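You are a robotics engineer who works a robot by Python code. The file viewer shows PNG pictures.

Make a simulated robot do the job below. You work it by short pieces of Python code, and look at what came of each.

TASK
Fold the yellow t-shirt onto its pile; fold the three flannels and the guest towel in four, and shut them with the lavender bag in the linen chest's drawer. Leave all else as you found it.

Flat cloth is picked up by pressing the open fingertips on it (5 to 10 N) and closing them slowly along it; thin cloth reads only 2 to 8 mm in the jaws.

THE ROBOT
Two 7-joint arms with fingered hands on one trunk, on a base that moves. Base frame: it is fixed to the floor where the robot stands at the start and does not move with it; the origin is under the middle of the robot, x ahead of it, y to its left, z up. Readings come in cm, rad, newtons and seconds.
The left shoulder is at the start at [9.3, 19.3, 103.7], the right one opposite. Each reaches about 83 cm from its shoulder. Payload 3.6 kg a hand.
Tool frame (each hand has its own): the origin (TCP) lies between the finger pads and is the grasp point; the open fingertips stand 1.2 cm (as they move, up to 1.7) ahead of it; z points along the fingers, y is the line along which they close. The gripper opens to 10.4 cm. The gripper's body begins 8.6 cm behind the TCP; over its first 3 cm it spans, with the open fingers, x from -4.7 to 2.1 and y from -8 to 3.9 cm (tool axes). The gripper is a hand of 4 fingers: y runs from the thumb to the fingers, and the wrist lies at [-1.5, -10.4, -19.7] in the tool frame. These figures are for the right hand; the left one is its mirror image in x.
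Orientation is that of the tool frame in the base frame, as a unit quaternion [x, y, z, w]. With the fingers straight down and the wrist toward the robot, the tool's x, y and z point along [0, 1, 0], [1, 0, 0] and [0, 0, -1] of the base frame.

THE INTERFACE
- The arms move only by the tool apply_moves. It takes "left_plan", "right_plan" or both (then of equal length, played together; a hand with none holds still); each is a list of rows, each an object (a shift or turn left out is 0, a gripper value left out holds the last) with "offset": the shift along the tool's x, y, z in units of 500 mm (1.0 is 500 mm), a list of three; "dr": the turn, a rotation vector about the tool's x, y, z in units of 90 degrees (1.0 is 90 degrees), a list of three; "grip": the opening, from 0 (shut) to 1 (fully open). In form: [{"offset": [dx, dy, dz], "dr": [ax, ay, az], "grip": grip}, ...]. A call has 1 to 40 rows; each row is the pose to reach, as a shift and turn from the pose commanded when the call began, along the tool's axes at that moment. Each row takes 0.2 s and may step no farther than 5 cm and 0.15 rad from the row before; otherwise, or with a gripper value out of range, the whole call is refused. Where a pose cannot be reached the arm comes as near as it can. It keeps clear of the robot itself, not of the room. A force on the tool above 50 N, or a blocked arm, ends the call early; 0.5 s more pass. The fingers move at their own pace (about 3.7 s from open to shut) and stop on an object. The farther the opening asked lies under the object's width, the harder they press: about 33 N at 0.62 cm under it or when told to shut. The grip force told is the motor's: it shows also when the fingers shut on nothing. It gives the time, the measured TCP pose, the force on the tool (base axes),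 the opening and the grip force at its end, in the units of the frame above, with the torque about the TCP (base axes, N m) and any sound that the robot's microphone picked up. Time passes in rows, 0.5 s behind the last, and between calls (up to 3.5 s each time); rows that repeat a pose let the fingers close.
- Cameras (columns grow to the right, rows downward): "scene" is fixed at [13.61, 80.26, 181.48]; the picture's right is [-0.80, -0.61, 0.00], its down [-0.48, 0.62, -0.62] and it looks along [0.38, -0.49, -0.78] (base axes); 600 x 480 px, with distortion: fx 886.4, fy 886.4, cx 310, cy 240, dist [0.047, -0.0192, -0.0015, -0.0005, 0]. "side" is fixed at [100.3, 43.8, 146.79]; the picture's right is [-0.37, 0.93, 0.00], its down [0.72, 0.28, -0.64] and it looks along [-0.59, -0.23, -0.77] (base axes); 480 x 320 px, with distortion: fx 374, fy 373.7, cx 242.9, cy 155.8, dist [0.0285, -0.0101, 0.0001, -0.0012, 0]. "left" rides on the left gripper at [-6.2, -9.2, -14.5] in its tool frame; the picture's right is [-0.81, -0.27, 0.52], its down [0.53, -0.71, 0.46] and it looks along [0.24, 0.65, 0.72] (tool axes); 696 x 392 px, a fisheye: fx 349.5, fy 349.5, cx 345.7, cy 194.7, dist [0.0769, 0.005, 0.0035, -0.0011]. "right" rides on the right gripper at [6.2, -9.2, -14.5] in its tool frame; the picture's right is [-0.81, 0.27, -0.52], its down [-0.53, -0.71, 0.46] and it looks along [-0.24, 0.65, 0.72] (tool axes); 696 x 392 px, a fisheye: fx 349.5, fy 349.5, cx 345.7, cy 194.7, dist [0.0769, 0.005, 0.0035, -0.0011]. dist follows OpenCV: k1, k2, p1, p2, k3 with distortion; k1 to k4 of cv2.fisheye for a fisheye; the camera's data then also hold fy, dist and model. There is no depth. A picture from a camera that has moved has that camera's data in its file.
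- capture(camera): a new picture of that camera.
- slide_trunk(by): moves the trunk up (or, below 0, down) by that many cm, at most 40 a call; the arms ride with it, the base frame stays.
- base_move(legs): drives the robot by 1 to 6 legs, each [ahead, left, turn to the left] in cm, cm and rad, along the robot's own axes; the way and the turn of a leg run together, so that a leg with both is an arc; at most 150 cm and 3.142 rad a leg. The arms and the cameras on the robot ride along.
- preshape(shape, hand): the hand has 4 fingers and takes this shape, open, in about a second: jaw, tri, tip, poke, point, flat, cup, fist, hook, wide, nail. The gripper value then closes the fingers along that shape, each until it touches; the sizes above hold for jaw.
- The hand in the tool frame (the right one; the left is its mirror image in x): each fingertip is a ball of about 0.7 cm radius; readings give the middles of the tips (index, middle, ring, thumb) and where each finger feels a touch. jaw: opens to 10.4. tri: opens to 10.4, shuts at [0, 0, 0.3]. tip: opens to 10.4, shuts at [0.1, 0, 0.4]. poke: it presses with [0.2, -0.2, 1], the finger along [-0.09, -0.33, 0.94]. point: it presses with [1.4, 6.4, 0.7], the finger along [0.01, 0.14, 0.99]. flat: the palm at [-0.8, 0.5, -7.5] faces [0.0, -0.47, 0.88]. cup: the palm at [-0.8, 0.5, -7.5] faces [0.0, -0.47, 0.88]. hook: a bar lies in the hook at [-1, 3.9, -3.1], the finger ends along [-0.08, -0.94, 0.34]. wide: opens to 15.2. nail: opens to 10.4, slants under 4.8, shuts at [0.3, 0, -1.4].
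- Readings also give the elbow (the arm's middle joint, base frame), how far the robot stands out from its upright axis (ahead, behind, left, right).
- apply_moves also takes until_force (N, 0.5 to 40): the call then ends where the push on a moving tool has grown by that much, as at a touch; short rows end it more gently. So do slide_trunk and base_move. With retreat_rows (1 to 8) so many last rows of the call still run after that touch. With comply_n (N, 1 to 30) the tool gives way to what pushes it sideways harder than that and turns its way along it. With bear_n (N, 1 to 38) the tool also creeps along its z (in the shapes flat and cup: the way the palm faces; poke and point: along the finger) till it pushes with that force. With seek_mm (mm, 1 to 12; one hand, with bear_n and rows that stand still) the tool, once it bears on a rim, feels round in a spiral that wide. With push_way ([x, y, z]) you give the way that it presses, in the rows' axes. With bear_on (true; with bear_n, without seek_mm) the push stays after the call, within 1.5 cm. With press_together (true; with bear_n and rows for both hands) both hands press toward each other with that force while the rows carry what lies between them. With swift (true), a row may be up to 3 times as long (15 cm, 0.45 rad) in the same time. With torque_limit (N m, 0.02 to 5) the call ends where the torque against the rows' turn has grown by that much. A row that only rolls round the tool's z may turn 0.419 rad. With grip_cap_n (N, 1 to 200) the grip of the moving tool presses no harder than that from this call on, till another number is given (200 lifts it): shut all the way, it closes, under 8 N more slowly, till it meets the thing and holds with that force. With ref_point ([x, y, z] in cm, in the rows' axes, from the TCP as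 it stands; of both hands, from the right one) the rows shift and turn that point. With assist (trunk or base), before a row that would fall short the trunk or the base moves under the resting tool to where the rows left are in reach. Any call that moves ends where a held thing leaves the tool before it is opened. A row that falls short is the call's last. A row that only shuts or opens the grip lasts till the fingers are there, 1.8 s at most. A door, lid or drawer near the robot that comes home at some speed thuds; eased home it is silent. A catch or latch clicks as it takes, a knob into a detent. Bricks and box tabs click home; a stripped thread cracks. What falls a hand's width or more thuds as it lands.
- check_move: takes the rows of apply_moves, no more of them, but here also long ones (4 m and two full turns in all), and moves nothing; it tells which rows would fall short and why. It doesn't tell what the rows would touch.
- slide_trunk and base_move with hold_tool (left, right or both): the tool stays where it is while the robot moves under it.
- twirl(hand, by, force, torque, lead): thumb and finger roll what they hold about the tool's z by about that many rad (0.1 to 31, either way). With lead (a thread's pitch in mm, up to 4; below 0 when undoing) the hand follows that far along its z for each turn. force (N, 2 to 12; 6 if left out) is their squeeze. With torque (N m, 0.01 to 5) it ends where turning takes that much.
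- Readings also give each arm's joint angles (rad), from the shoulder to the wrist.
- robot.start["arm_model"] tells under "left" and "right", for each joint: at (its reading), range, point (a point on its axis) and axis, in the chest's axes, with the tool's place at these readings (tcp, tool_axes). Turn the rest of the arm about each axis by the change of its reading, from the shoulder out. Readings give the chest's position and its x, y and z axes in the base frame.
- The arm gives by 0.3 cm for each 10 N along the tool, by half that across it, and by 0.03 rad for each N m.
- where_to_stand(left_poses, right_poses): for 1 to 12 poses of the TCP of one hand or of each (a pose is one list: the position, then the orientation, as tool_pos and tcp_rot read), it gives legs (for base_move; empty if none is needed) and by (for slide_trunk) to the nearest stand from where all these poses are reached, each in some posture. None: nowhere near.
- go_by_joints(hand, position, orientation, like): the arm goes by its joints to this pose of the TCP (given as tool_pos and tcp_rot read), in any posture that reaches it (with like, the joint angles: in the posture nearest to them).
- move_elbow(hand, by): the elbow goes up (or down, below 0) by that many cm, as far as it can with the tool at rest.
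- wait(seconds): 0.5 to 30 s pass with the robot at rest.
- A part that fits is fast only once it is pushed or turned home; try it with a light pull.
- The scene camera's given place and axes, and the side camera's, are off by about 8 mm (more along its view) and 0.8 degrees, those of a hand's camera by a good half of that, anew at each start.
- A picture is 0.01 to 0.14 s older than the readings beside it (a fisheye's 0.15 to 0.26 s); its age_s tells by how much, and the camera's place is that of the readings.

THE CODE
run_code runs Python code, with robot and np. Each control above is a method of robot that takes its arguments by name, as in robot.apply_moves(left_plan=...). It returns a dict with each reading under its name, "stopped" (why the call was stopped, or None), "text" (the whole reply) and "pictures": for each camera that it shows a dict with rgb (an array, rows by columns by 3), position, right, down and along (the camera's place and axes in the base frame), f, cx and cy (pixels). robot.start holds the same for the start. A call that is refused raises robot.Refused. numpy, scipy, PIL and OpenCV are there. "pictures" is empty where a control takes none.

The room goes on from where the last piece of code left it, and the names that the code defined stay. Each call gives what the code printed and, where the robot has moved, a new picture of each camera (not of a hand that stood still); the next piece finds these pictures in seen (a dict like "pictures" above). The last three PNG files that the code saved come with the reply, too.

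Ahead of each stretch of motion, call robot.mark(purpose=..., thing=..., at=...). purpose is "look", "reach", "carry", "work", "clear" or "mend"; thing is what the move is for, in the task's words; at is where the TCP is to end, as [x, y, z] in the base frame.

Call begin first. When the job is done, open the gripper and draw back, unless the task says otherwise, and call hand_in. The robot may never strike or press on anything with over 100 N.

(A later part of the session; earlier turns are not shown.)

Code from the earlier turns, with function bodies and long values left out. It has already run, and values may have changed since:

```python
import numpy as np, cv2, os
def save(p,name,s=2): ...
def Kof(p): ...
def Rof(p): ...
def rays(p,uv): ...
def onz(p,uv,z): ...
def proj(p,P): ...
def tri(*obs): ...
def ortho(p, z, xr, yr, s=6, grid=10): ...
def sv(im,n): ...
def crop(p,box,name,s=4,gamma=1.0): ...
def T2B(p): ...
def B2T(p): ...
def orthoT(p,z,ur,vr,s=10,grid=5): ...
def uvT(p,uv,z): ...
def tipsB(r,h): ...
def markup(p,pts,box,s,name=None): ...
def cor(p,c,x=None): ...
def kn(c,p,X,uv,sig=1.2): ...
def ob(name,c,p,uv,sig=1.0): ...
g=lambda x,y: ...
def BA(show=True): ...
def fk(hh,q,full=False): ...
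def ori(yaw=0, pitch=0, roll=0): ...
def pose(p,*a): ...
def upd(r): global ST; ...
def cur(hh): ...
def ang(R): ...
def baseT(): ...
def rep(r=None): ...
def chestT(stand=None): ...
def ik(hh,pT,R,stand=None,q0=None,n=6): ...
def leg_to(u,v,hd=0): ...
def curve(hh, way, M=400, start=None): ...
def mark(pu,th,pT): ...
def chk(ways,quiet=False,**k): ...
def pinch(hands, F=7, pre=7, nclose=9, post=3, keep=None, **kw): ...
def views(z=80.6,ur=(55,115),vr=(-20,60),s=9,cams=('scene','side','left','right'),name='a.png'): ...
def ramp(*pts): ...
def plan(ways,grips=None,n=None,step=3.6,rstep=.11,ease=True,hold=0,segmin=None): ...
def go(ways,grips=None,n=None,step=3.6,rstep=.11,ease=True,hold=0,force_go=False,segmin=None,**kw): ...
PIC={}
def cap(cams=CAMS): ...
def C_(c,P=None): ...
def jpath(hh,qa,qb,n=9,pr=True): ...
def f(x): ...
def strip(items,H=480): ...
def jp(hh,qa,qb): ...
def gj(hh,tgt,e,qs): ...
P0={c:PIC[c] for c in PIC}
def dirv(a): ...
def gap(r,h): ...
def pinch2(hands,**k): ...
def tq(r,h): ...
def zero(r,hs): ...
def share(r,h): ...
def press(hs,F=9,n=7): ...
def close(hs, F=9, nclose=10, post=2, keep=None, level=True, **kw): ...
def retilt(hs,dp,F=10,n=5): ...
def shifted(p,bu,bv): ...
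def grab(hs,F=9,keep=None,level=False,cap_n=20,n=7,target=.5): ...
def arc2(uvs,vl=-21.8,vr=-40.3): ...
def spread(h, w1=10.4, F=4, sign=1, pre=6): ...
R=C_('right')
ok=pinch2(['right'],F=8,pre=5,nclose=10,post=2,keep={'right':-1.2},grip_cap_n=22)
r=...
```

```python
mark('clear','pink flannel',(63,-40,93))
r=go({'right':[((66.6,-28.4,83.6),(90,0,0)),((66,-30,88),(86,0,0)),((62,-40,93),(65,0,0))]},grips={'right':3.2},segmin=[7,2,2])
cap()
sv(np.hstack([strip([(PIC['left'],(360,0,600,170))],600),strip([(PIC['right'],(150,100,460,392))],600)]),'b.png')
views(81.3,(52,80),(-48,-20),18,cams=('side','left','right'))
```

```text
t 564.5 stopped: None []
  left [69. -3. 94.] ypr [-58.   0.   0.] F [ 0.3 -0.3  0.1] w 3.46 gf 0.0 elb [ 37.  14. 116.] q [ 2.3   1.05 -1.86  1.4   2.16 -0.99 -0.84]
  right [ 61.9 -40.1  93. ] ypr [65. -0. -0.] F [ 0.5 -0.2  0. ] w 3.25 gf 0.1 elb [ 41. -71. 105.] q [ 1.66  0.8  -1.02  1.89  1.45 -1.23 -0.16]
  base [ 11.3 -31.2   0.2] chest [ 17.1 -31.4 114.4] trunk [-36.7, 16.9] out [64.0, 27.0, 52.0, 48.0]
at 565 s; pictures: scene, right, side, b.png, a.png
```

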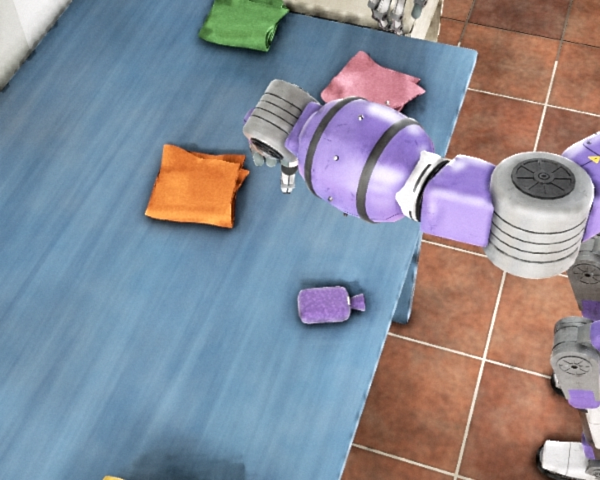

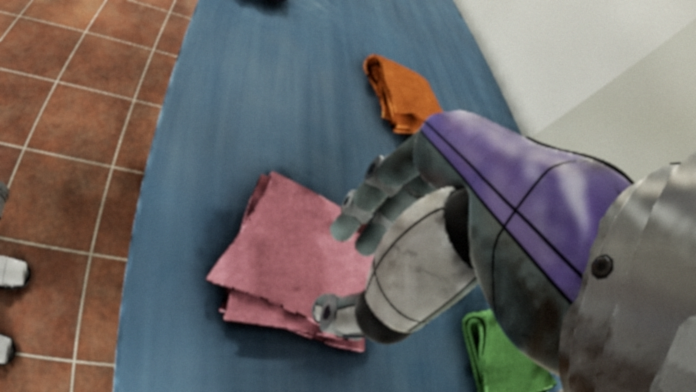

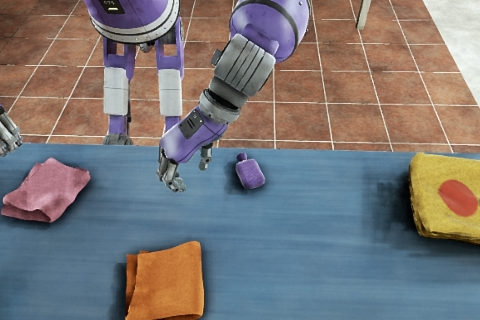

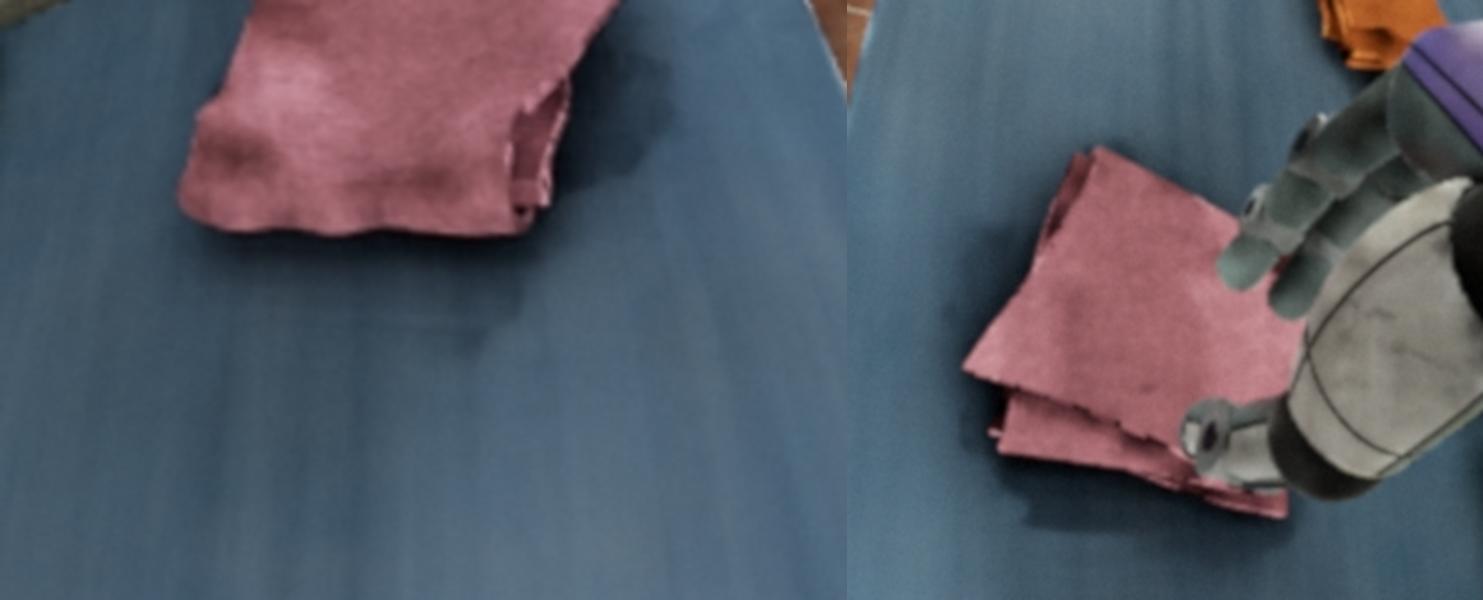

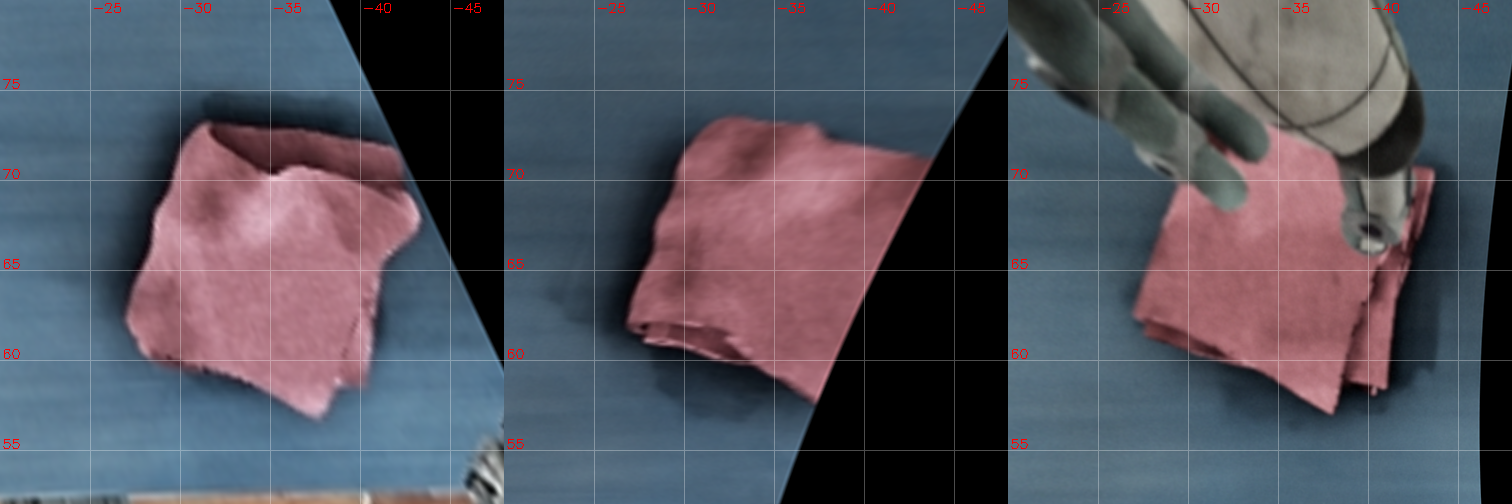

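```python
crop(P0['left'],(260,160,540,392),'l.png',4,1.1)
crop(P0['right'],(320,0,430,90),'r.png',8,1.1)
a=C_('left',P0);b=C_('right',P0)
sv(orthoT(a,82,(80,115),(70,110),20),'a.png')
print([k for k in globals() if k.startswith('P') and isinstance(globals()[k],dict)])
print(list(robot.start['pictures']))
```

```text
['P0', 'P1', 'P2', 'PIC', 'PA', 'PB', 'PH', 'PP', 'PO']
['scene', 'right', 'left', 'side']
at 565 s; pictures: l.png, r.png, a.png
```

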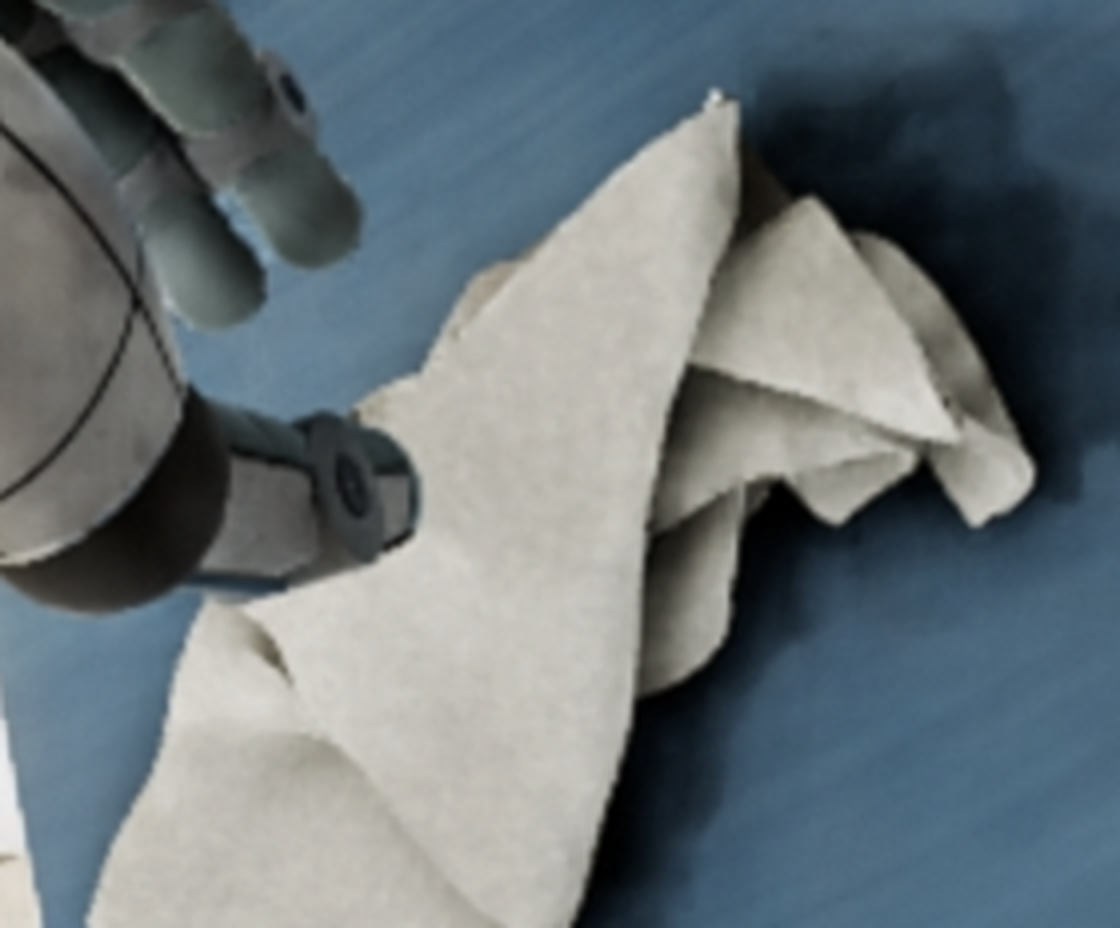

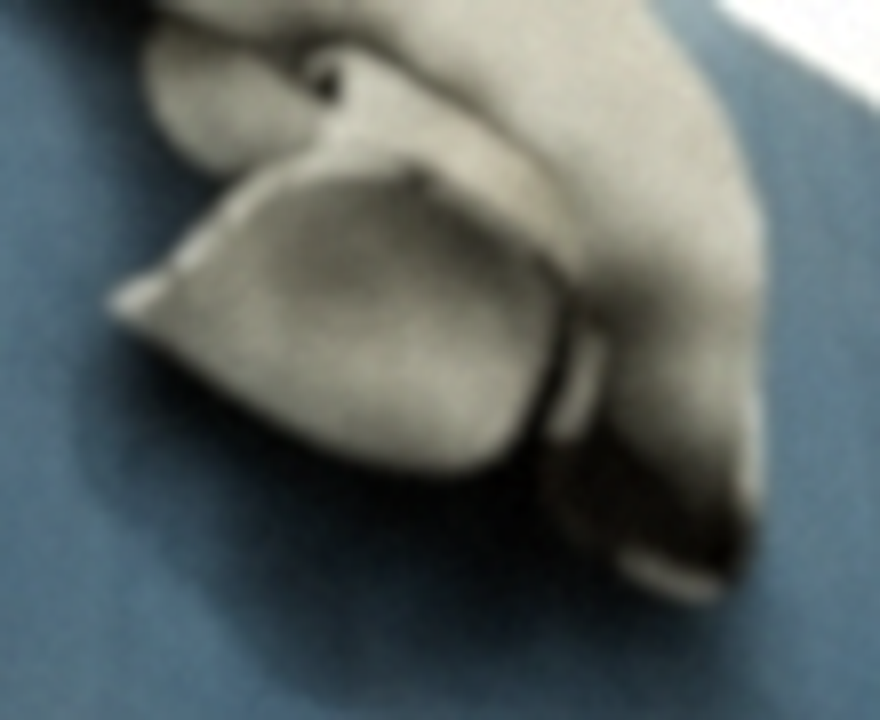

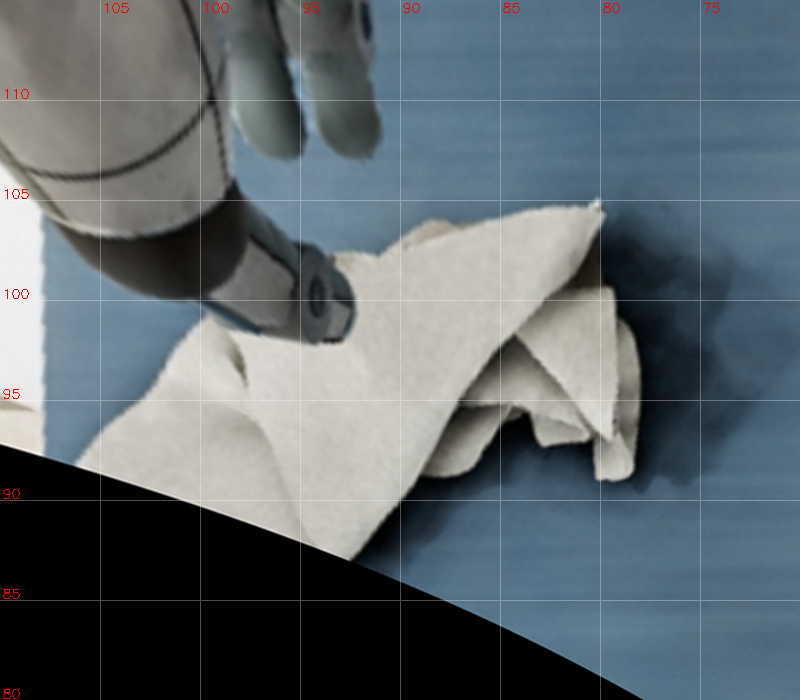

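```python
D=C_('side')
print(uvT(D,(360,28),0),uvT(D,(130,25),0),[uvT(D,p,0) for p in [(425,0),(480,95),(470,75)]])
for nm in ['P2','PB','PH','PP','PO']:
    d=globals()[nm]
    print(nm,{k:B2T(v['position']).round(0).tolist() for k,v in d.items() if isinstance(v,dict) and k in('left','right')})
im=np.vstack([np.asarray(robot.start['pictures'][c]['rgb']).astype(np.uint8) for c in('left','right')]);sv(im,'b.png')
```

```text
[[-133.9   79.3    0. ]] [[-131.3  -84.4    0. ]] [array([[-174.3,  134.4,    0. ]]), array([[-64.8, 137.8,   0. ]]), array([[-83.3, 138.2,   0. ]])]
P2 {'right': [53.0, 24.0, 126.0], 'left': [48.0, 54.0, 125.0]}
PB {'left': [86.0, 18.0, 121.0], 'right': [80.0, -17.0, 111.0]}
PH {'left': [86.0, 45.0, 129.0], 'right': [63.0, 27.0, 133.0]}
PP {'left': [65.0, 49.0, 119.0], 'right': [54.0, 34.0, 115.0]}
PO {'left': [82.0, 59.0, 119.0], 'right': [68.0, 58.0, 113.0]}
at 565 s; pictures: b.png
```

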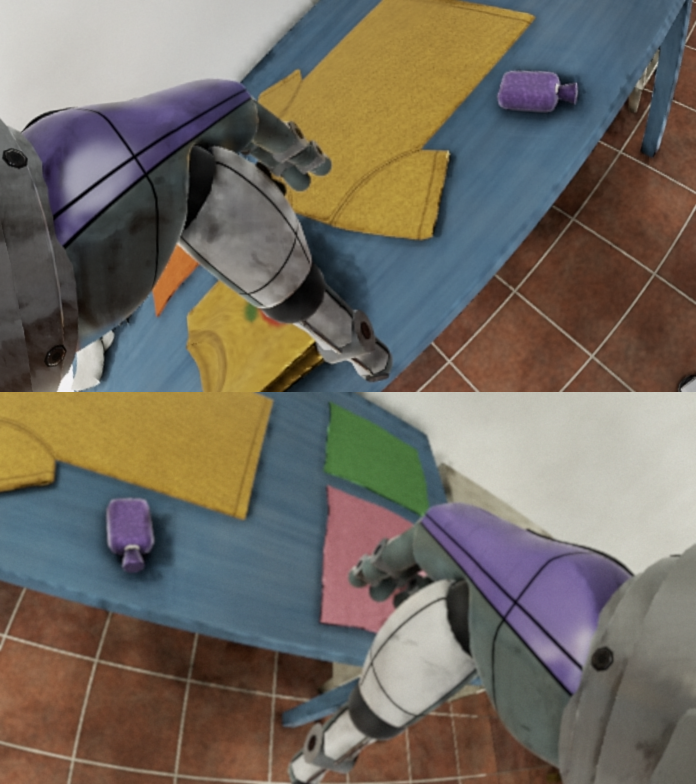

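```python
mark('reach','guest towel',(84,98,94))
r=robot.base_move(legs=[leg_to(26,70,0)]);rep(r)
cap(); PT0=dict(PIC)
sv(np.vstack([strip([(PIC['left'],(0,0,696,392))],588),strip([(PIC['right'],(0,0,696,392))],588)]),'b.png')
```

```text
t 574.0 stopped: None []
  left [83.7 99.1 94. ] ypr [-58.   0.   0.] F [ 0.4 -0.4  0. ] w 3.46 gf 0.0 elb [ 51. 116. 116.] q [ 2.3   1.04 -1.86  1.4   2.16 -0.99 -0.84]
  right [76.5 62.2 93. ] ypr [65. -0. -0.] F [ 0.3 -0.2  0. ] w 3.25 gf 0.0 elb [ 55.  31. 105.] q [ 1.67  0.8  -1.02  1.89  1.45 -1.24 -0.17]
  base [26.  70.7 -0.3] chest [ 31.8  70.9 114.4] trunk [-36.7, 16.9] out [64.0, 27.0, 52.0, 48.0]
at 574 s; pictures: scene, right, left, side, b.png
```

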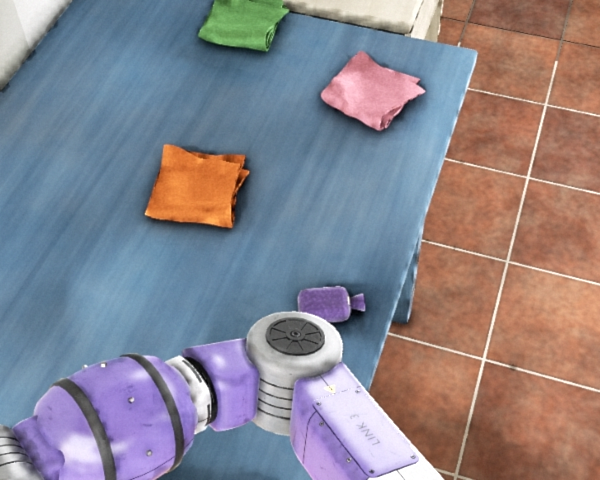

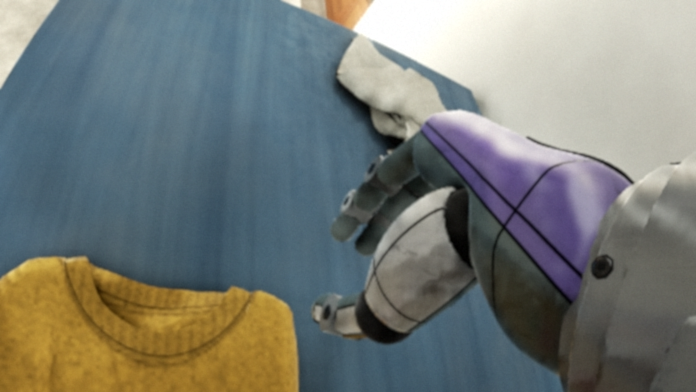

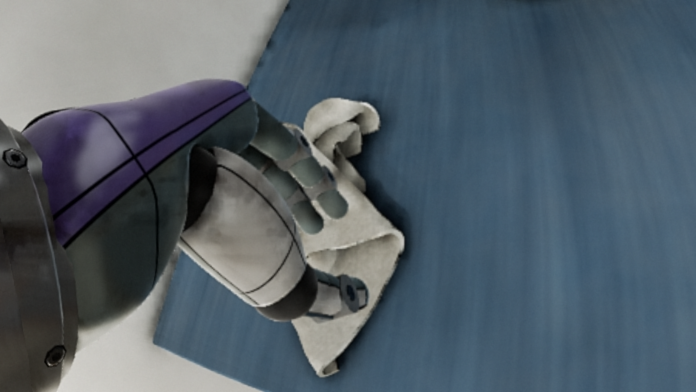

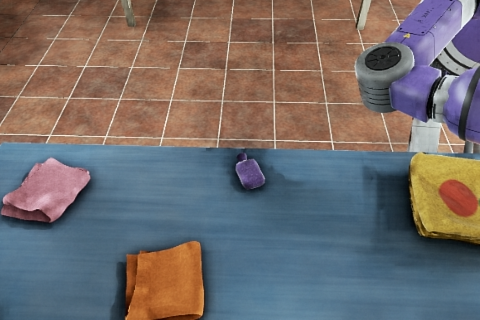

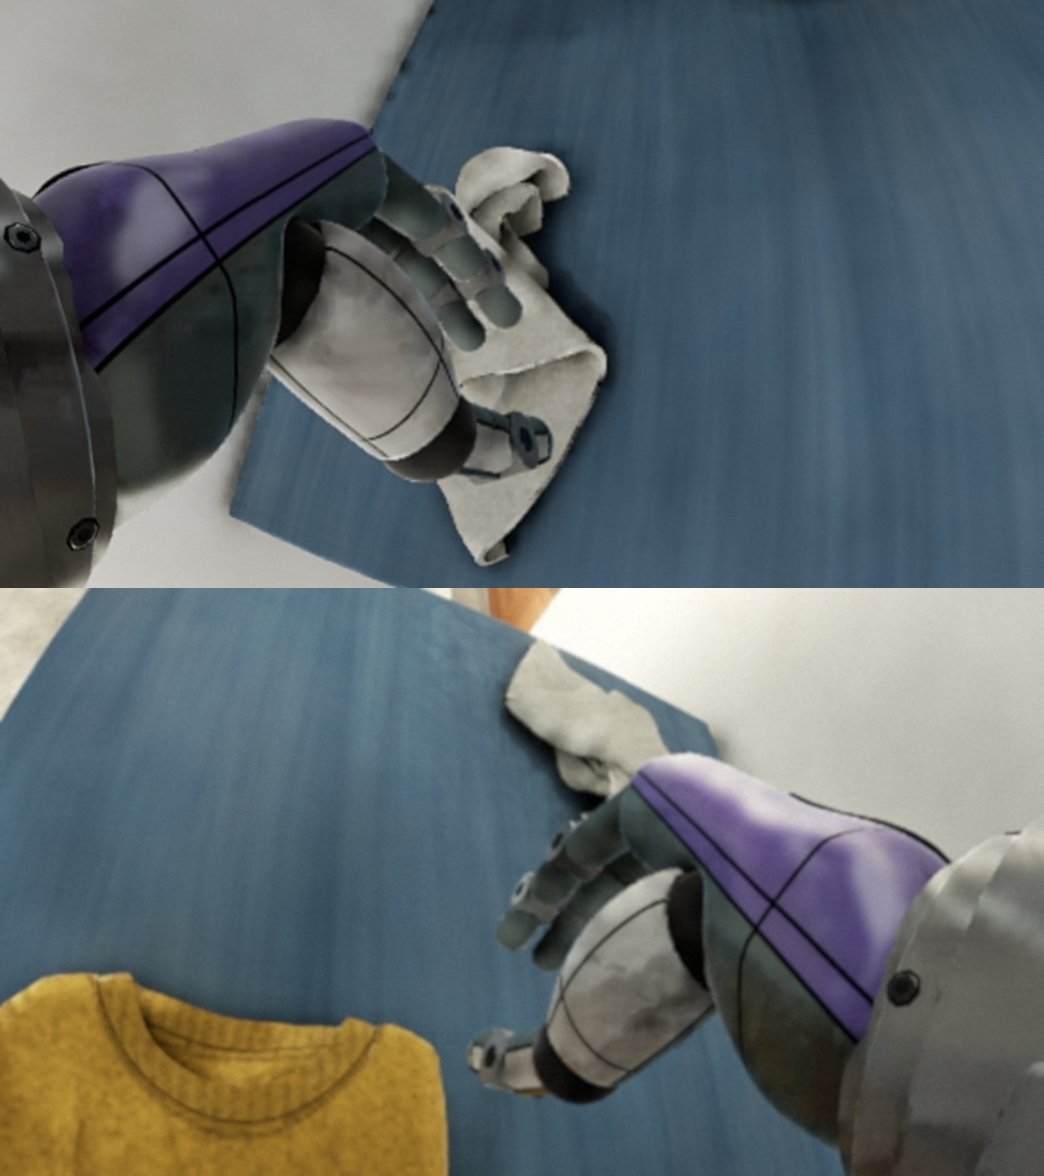

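```python
crop(PIC['left'],(260,80,430,392),'l.png',3.8,1.0)
crop(PIC['right'],(320,20,470,160),'r.png',6,1.2)
sv(np.hstack([orthoT(C_('left'),82,(80,112),(72,112),18),orthoT(C_('left',P0),82,(80,112),(72,112),18)]),'a.png')
```

```text
at 574 s; pictures: l.png, r.png, a.png
```

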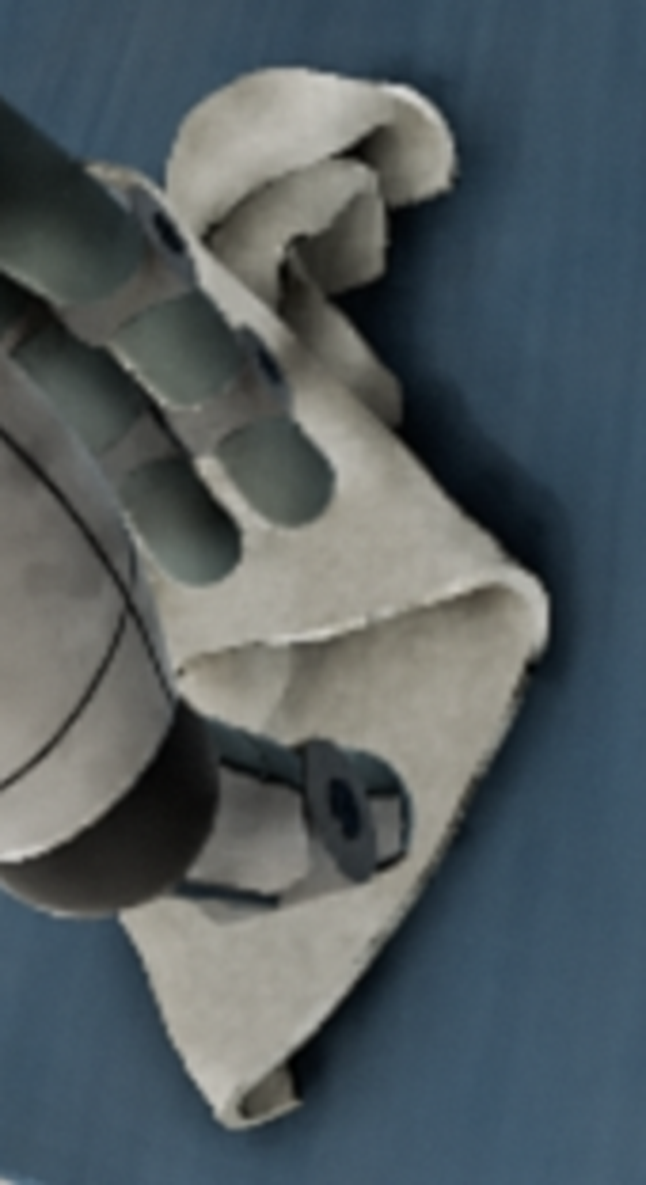

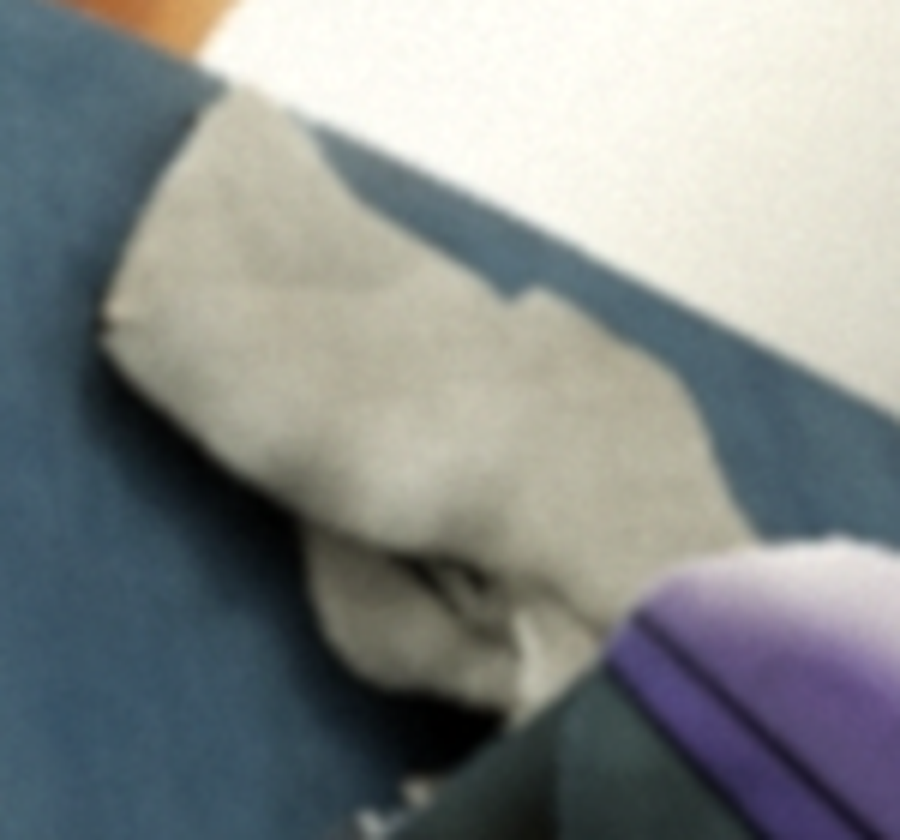

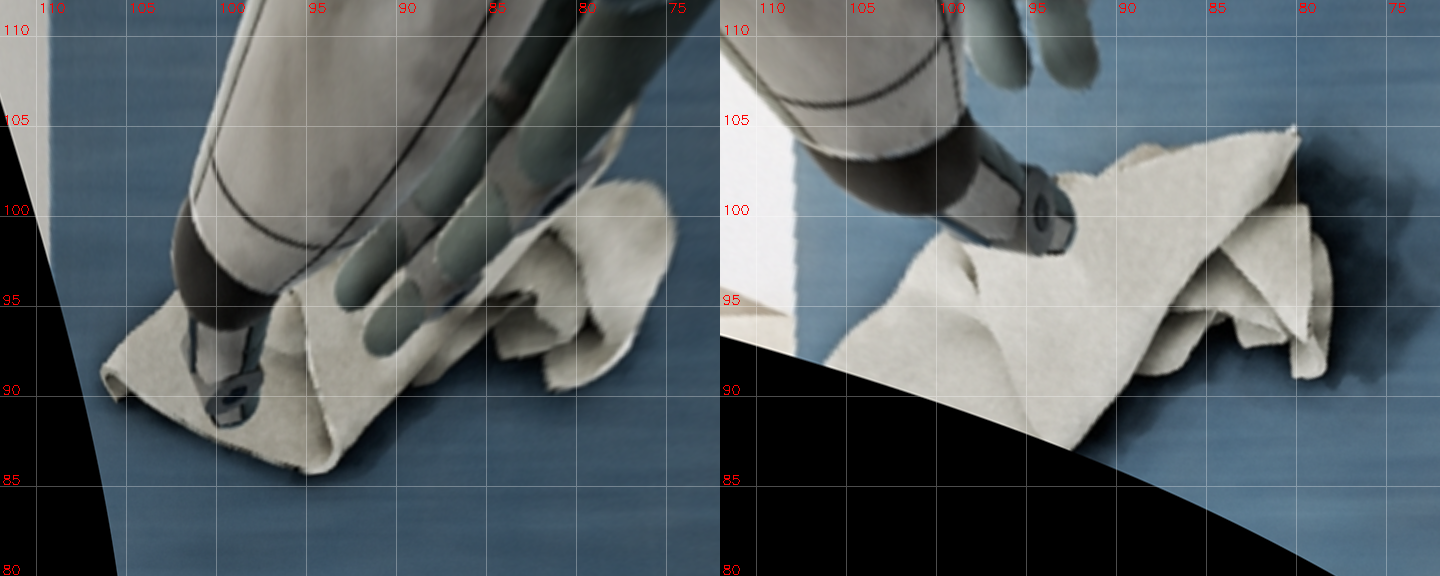

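```python
mark('reach','guest towel',(95,92,95))
r=robot.base_move(legs=[leg_to(36,77,0)],hold_tool='left');rep(r)
cap(); PT1=dict(PIC)
W={'right':[((93,90,96),(40,0,0))],'left':[((89,110,96),(-50,0,0))]}
chk(W)
sv(np.vstack([strip([(PIC['left'],(0,0,696,392))],588),strip([(PIC['right'],(0,0,696,392))],588)]),'b.png')
```

```text
t 577.1 stopped: None []
  left [83.8 98.9 94. ] ypr [-58.   0.   0.] F [ 0.5 -0.2 -0.1] w 3.46 gf 0.0 elb [ 56. 125. 116.] q [ 2.4   1.24 -1.92  1.97  1.88 -0.86 -0.41]
  right [86.6 68.5 93. ] ypr [65. -0. -0.] F [ 0.2 -0.1 -0.1] w 3.25 gf 0.1 elb [ 66.  37. 105.] q [ 1.66  0.8  -1.02  1.89  1.45 -1.23 -0.17]
  base [36.1 77.1  0.4] chest [ 41.9  77.2 114.6] trunk [-36.9, 16.7] out [56.0, 27.0, 55.0, 48.0]
9 rows: ['every row is in reach']
at 577 s; pictures: scene, right, side, b.png
```

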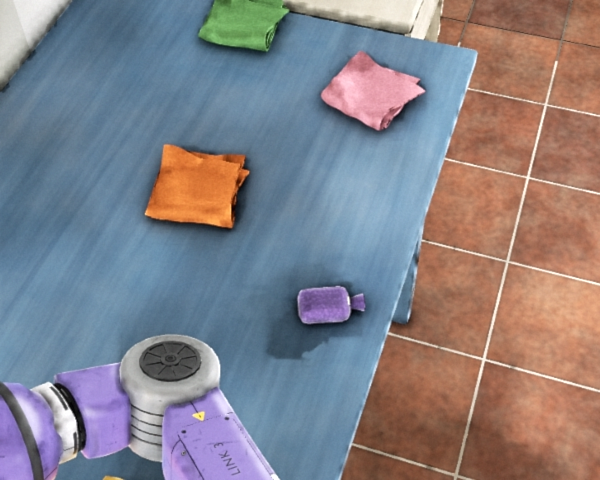

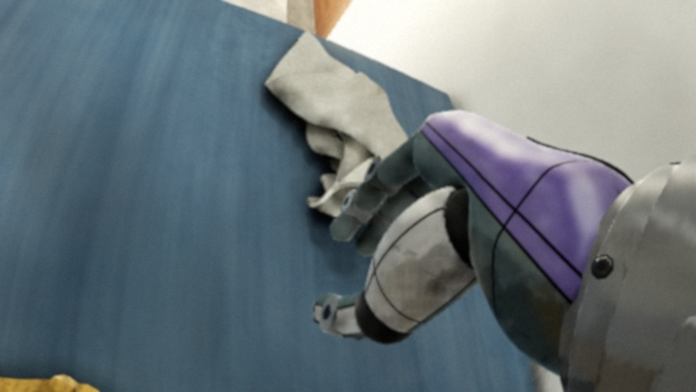

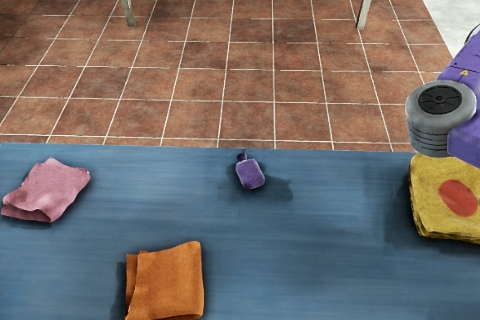

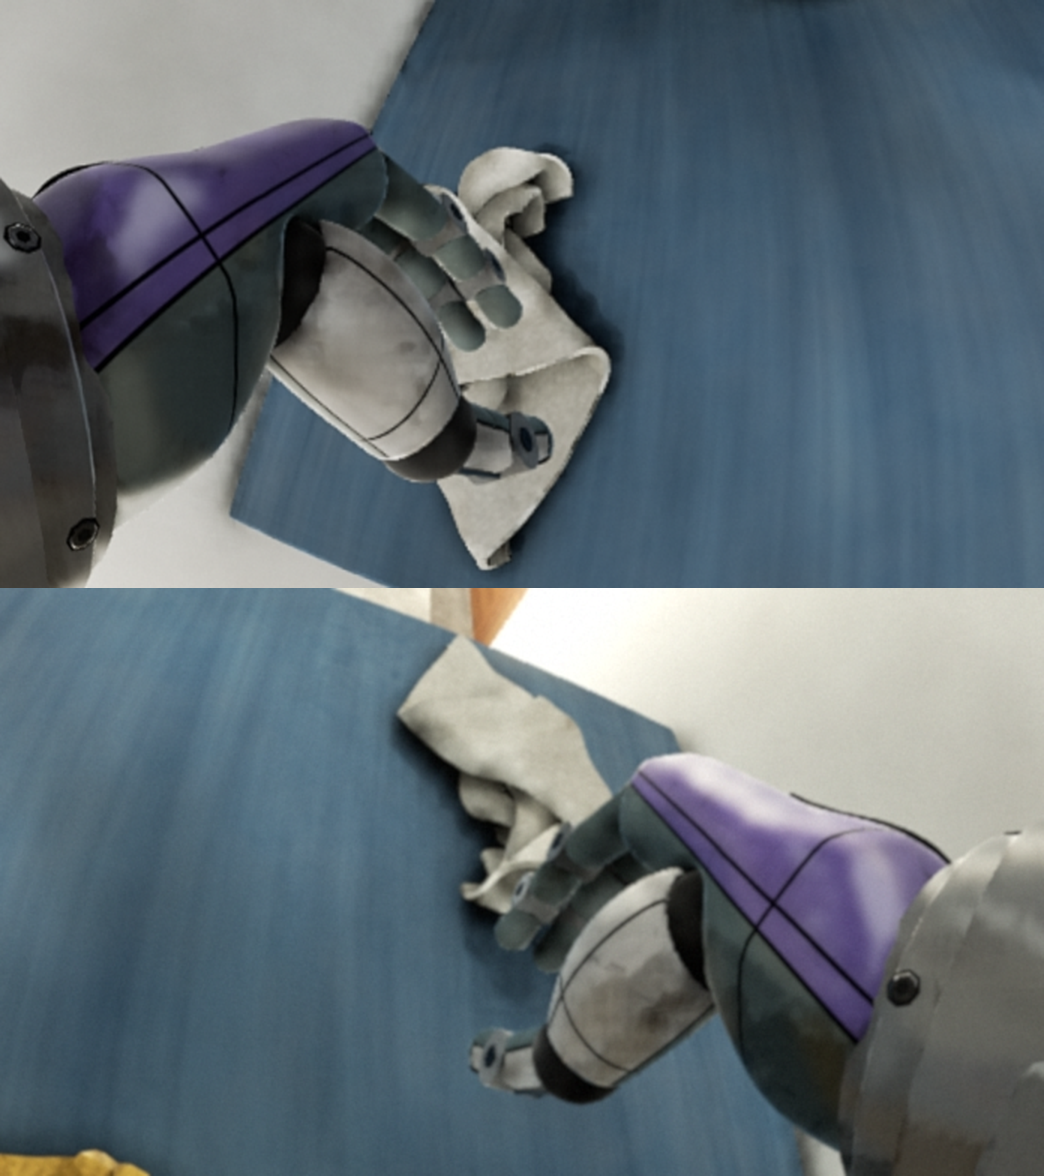

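```python
import inspect
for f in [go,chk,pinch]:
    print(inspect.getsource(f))
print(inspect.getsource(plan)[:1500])
cap(); rep()
crop(PIC['left'],(0,0,696,392),'a.png',2,1.3)
crop(PIC['right'],(0,0,696,392),'b.png',2,1.3)
views(82,(75,115),(70,112),16,('left','right'),'c.png')
```

```text
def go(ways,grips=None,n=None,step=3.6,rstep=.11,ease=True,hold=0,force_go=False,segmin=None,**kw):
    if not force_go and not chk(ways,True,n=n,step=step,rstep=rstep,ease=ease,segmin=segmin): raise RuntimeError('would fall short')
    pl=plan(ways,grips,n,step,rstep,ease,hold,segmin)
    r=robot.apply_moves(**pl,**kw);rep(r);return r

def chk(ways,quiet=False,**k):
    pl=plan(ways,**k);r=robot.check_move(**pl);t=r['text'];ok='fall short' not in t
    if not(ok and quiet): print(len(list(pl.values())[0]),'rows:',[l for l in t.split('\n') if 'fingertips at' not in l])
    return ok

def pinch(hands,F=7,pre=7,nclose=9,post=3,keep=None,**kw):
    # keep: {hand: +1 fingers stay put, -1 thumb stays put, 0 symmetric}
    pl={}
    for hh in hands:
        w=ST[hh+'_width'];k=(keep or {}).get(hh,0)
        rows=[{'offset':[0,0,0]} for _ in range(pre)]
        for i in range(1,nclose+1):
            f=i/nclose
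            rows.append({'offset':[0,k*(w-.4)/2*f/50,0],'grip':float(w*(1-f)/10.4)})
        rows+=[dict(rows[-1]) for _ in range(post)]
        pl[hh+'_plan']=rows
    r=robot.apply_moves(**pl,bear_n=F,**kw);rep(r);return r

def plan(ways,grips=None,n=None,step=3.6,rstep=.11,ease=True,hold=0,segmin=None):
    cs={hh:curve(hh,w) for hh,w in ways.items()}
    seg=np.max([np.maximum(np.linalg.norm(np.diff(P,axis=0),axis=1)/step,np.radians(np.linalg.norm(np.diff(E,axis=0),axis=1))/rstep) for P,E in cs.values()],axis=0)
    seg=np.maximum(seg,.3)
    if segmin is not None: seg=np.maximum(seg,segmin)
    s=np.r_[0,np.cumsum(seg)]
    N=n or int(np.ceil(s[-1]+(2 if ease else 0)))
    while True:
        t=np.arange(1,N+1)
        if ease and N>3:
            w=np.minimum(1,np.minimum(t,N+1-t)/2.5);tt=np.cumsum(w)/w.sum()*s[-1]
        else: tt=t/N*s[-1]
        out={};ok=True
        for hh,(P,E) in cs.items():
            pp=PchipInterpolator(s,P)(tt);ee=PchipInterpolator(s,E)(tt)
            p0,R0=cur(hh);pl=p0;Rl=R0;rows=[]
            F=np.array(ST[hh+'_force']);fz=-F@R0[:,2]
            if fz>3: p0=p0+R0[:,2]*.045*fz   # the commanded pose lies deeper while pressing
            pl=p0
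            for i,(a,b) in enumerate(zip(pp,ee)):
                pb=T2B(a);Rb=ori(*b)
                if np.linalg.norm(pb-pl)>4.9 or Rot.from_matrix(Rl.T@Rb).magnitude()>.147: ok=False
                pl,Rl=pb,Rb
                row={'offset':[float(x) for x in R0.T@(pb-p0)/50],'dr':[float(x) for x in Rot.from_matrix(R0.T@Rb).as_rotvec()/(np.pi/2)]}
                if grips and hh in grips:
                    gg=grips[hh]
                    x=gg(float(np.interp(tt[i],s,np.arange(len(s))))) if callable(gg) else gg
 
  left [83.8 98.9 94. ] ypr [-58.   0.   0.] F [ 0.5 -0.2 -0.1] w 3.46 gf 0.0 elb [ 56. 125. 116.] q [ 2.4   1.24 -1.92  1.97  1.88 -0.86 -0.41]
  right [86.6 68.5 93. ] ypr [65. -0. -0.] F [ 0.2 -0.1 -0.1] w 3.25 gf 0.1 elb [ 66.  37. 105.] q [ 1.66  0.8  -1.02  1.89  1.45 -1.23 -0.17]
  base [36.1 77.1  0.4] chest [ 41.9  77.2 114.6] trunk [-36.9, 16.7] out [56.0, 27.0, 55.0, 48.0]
at 577 s; pictures: a.png, b.png, c.png
```

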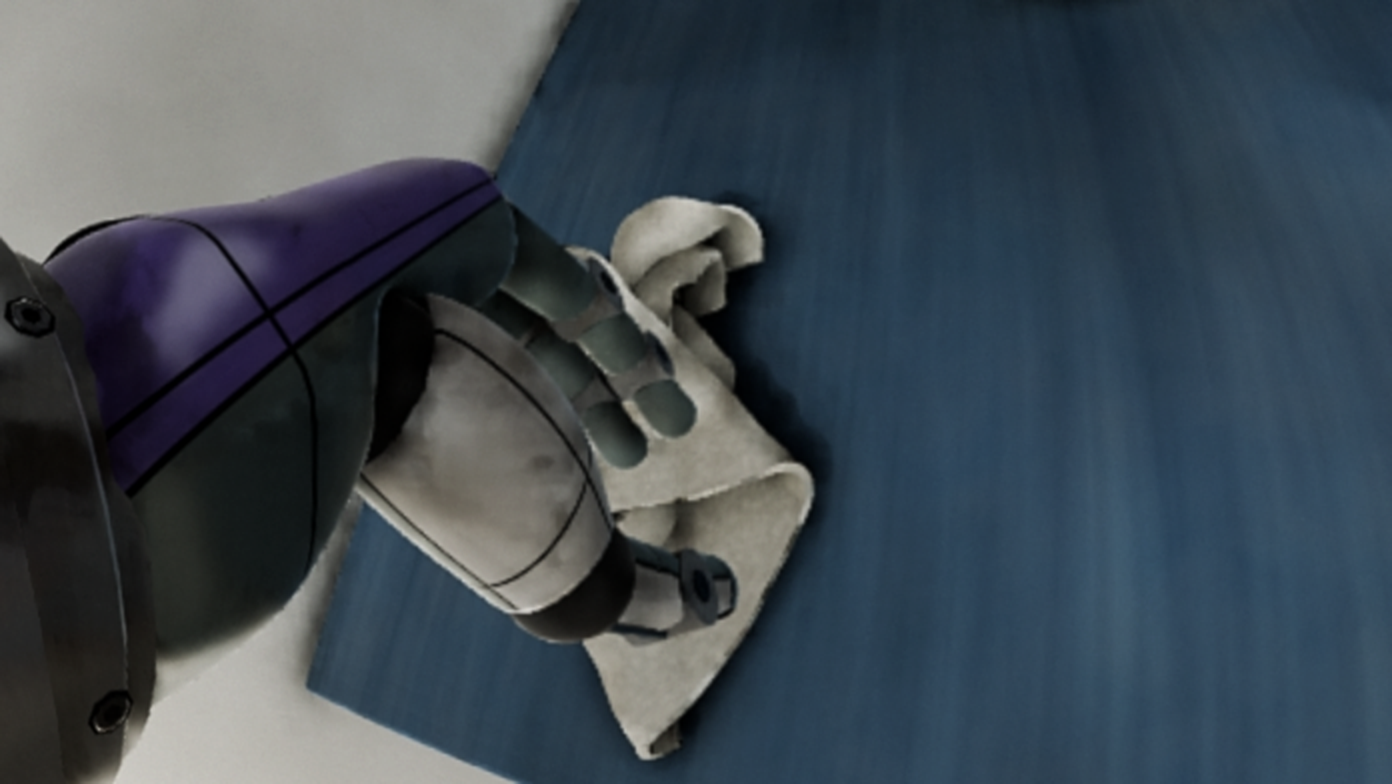

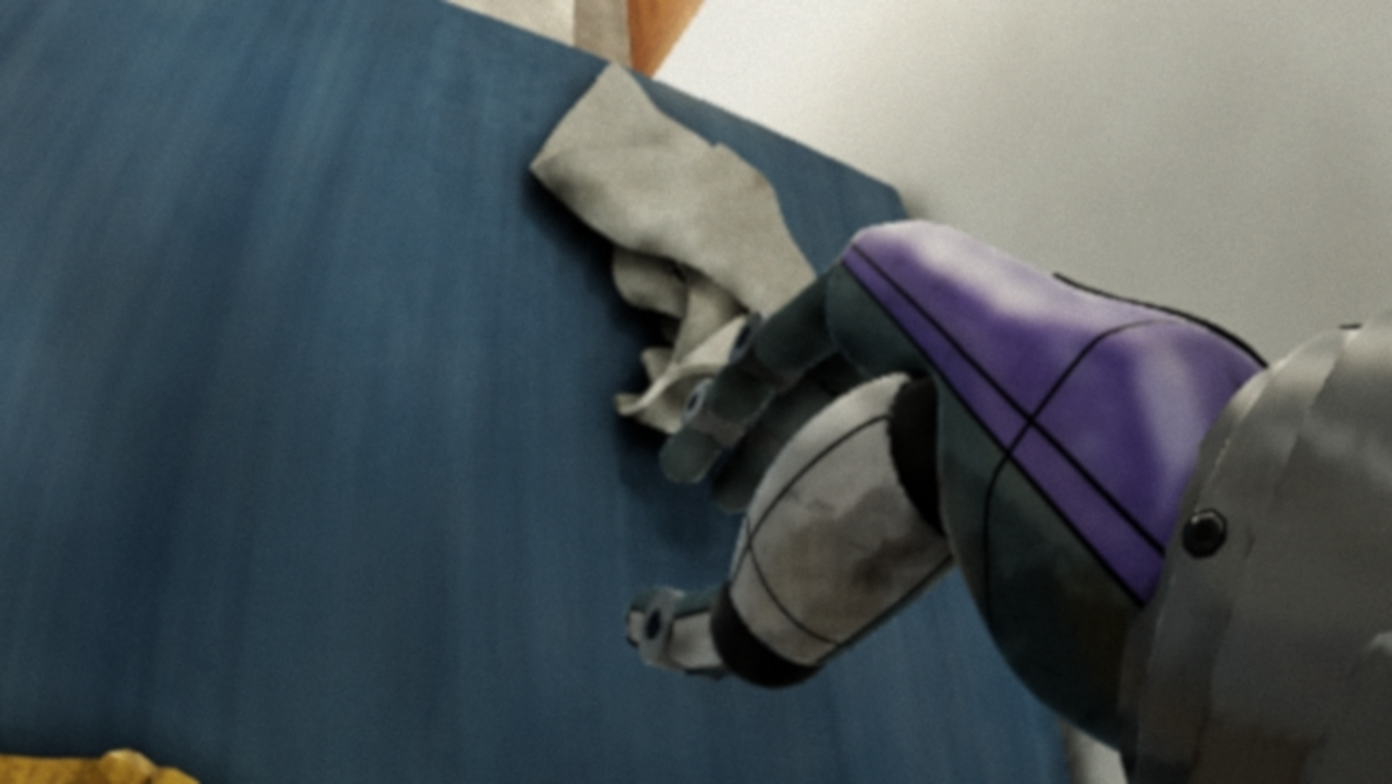

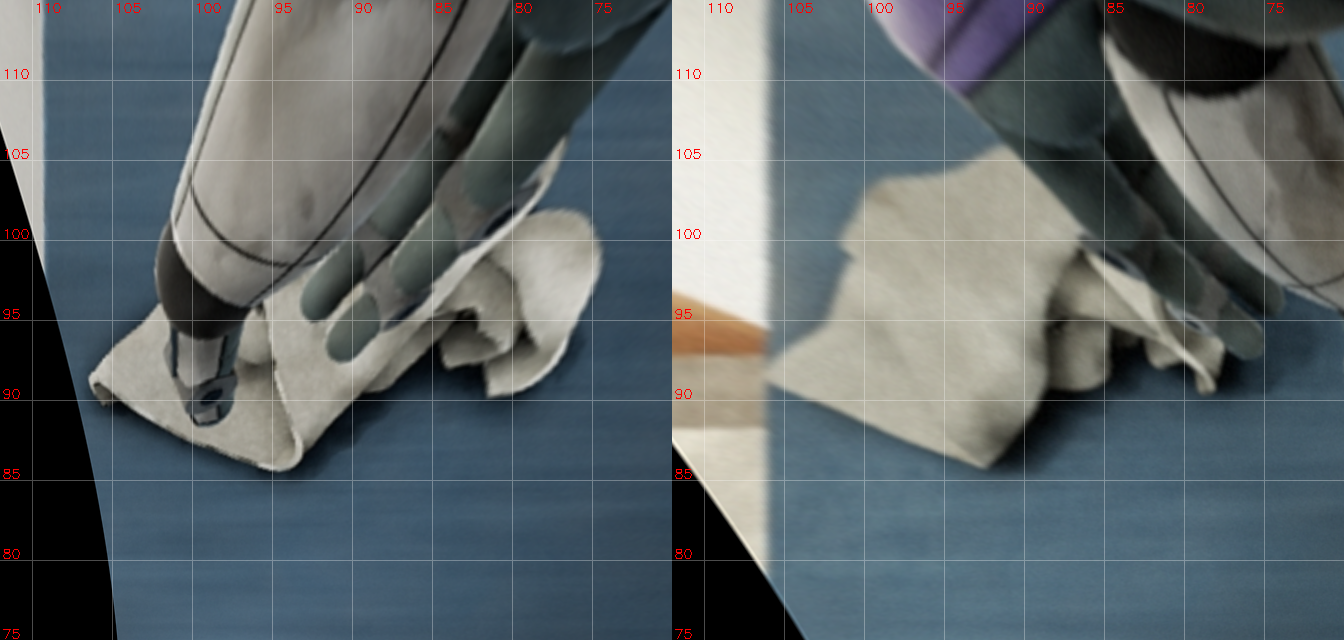

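```python
print(type(P0), P0.keys() if isinstance(P0,dict) else None)
for nm,P in (('P0',P0),('PT0',PT0),('PT1',PT1)):
    if 'rgb' in P: print(nm,B2T(P['position']).round(1))
    else: print(nm,{k:B2T(v['position']).round(1).tolist() for k,v in P.items()})
PT2=dict(PIC)
def getp(P,c): return P if 'rgb' in P else P[c]
ims=[]
for P,c in ((P0,'left'),(PT0,'left'),(PT1,'left'),(PT1,'right')):
    try: ims.append(orthoT(cor(getp(P,c),c),83,(80,112),(72,112),17))
    except Exception as e: print(e)
sv(np.vstack([np.hstack(ims[:2]),np.hstack(ims[2:4])]),'a.png')
```

```text
<class 'dict'> dict_keys(['scene', 'side', 'left', 'right'])
P0 {'scene': [39.0, 71.5, 181.5], 'side': [109.1, 8.8, 146.8], 'left': [82.8, 79.8, 115.5], 'right': [78.3, 36.1, 107.8]}
PT0 {'scene': [39.0, 71.5, 181.5], 'side': [109.1, 8.8, 146.8], 'left': [73.5, 103.7, 108.5], 'right': [67.1, 56.5, 107.5]}
PT1 {'scene': [39.0, 71.5, 181.5], 'side': [109.1, 8.8, 146.8], 'left': [73.6, 103.5, 108.6], 'right': [77.2, 62.9, 107.5]}
at 577 s; pictures: a.png
```

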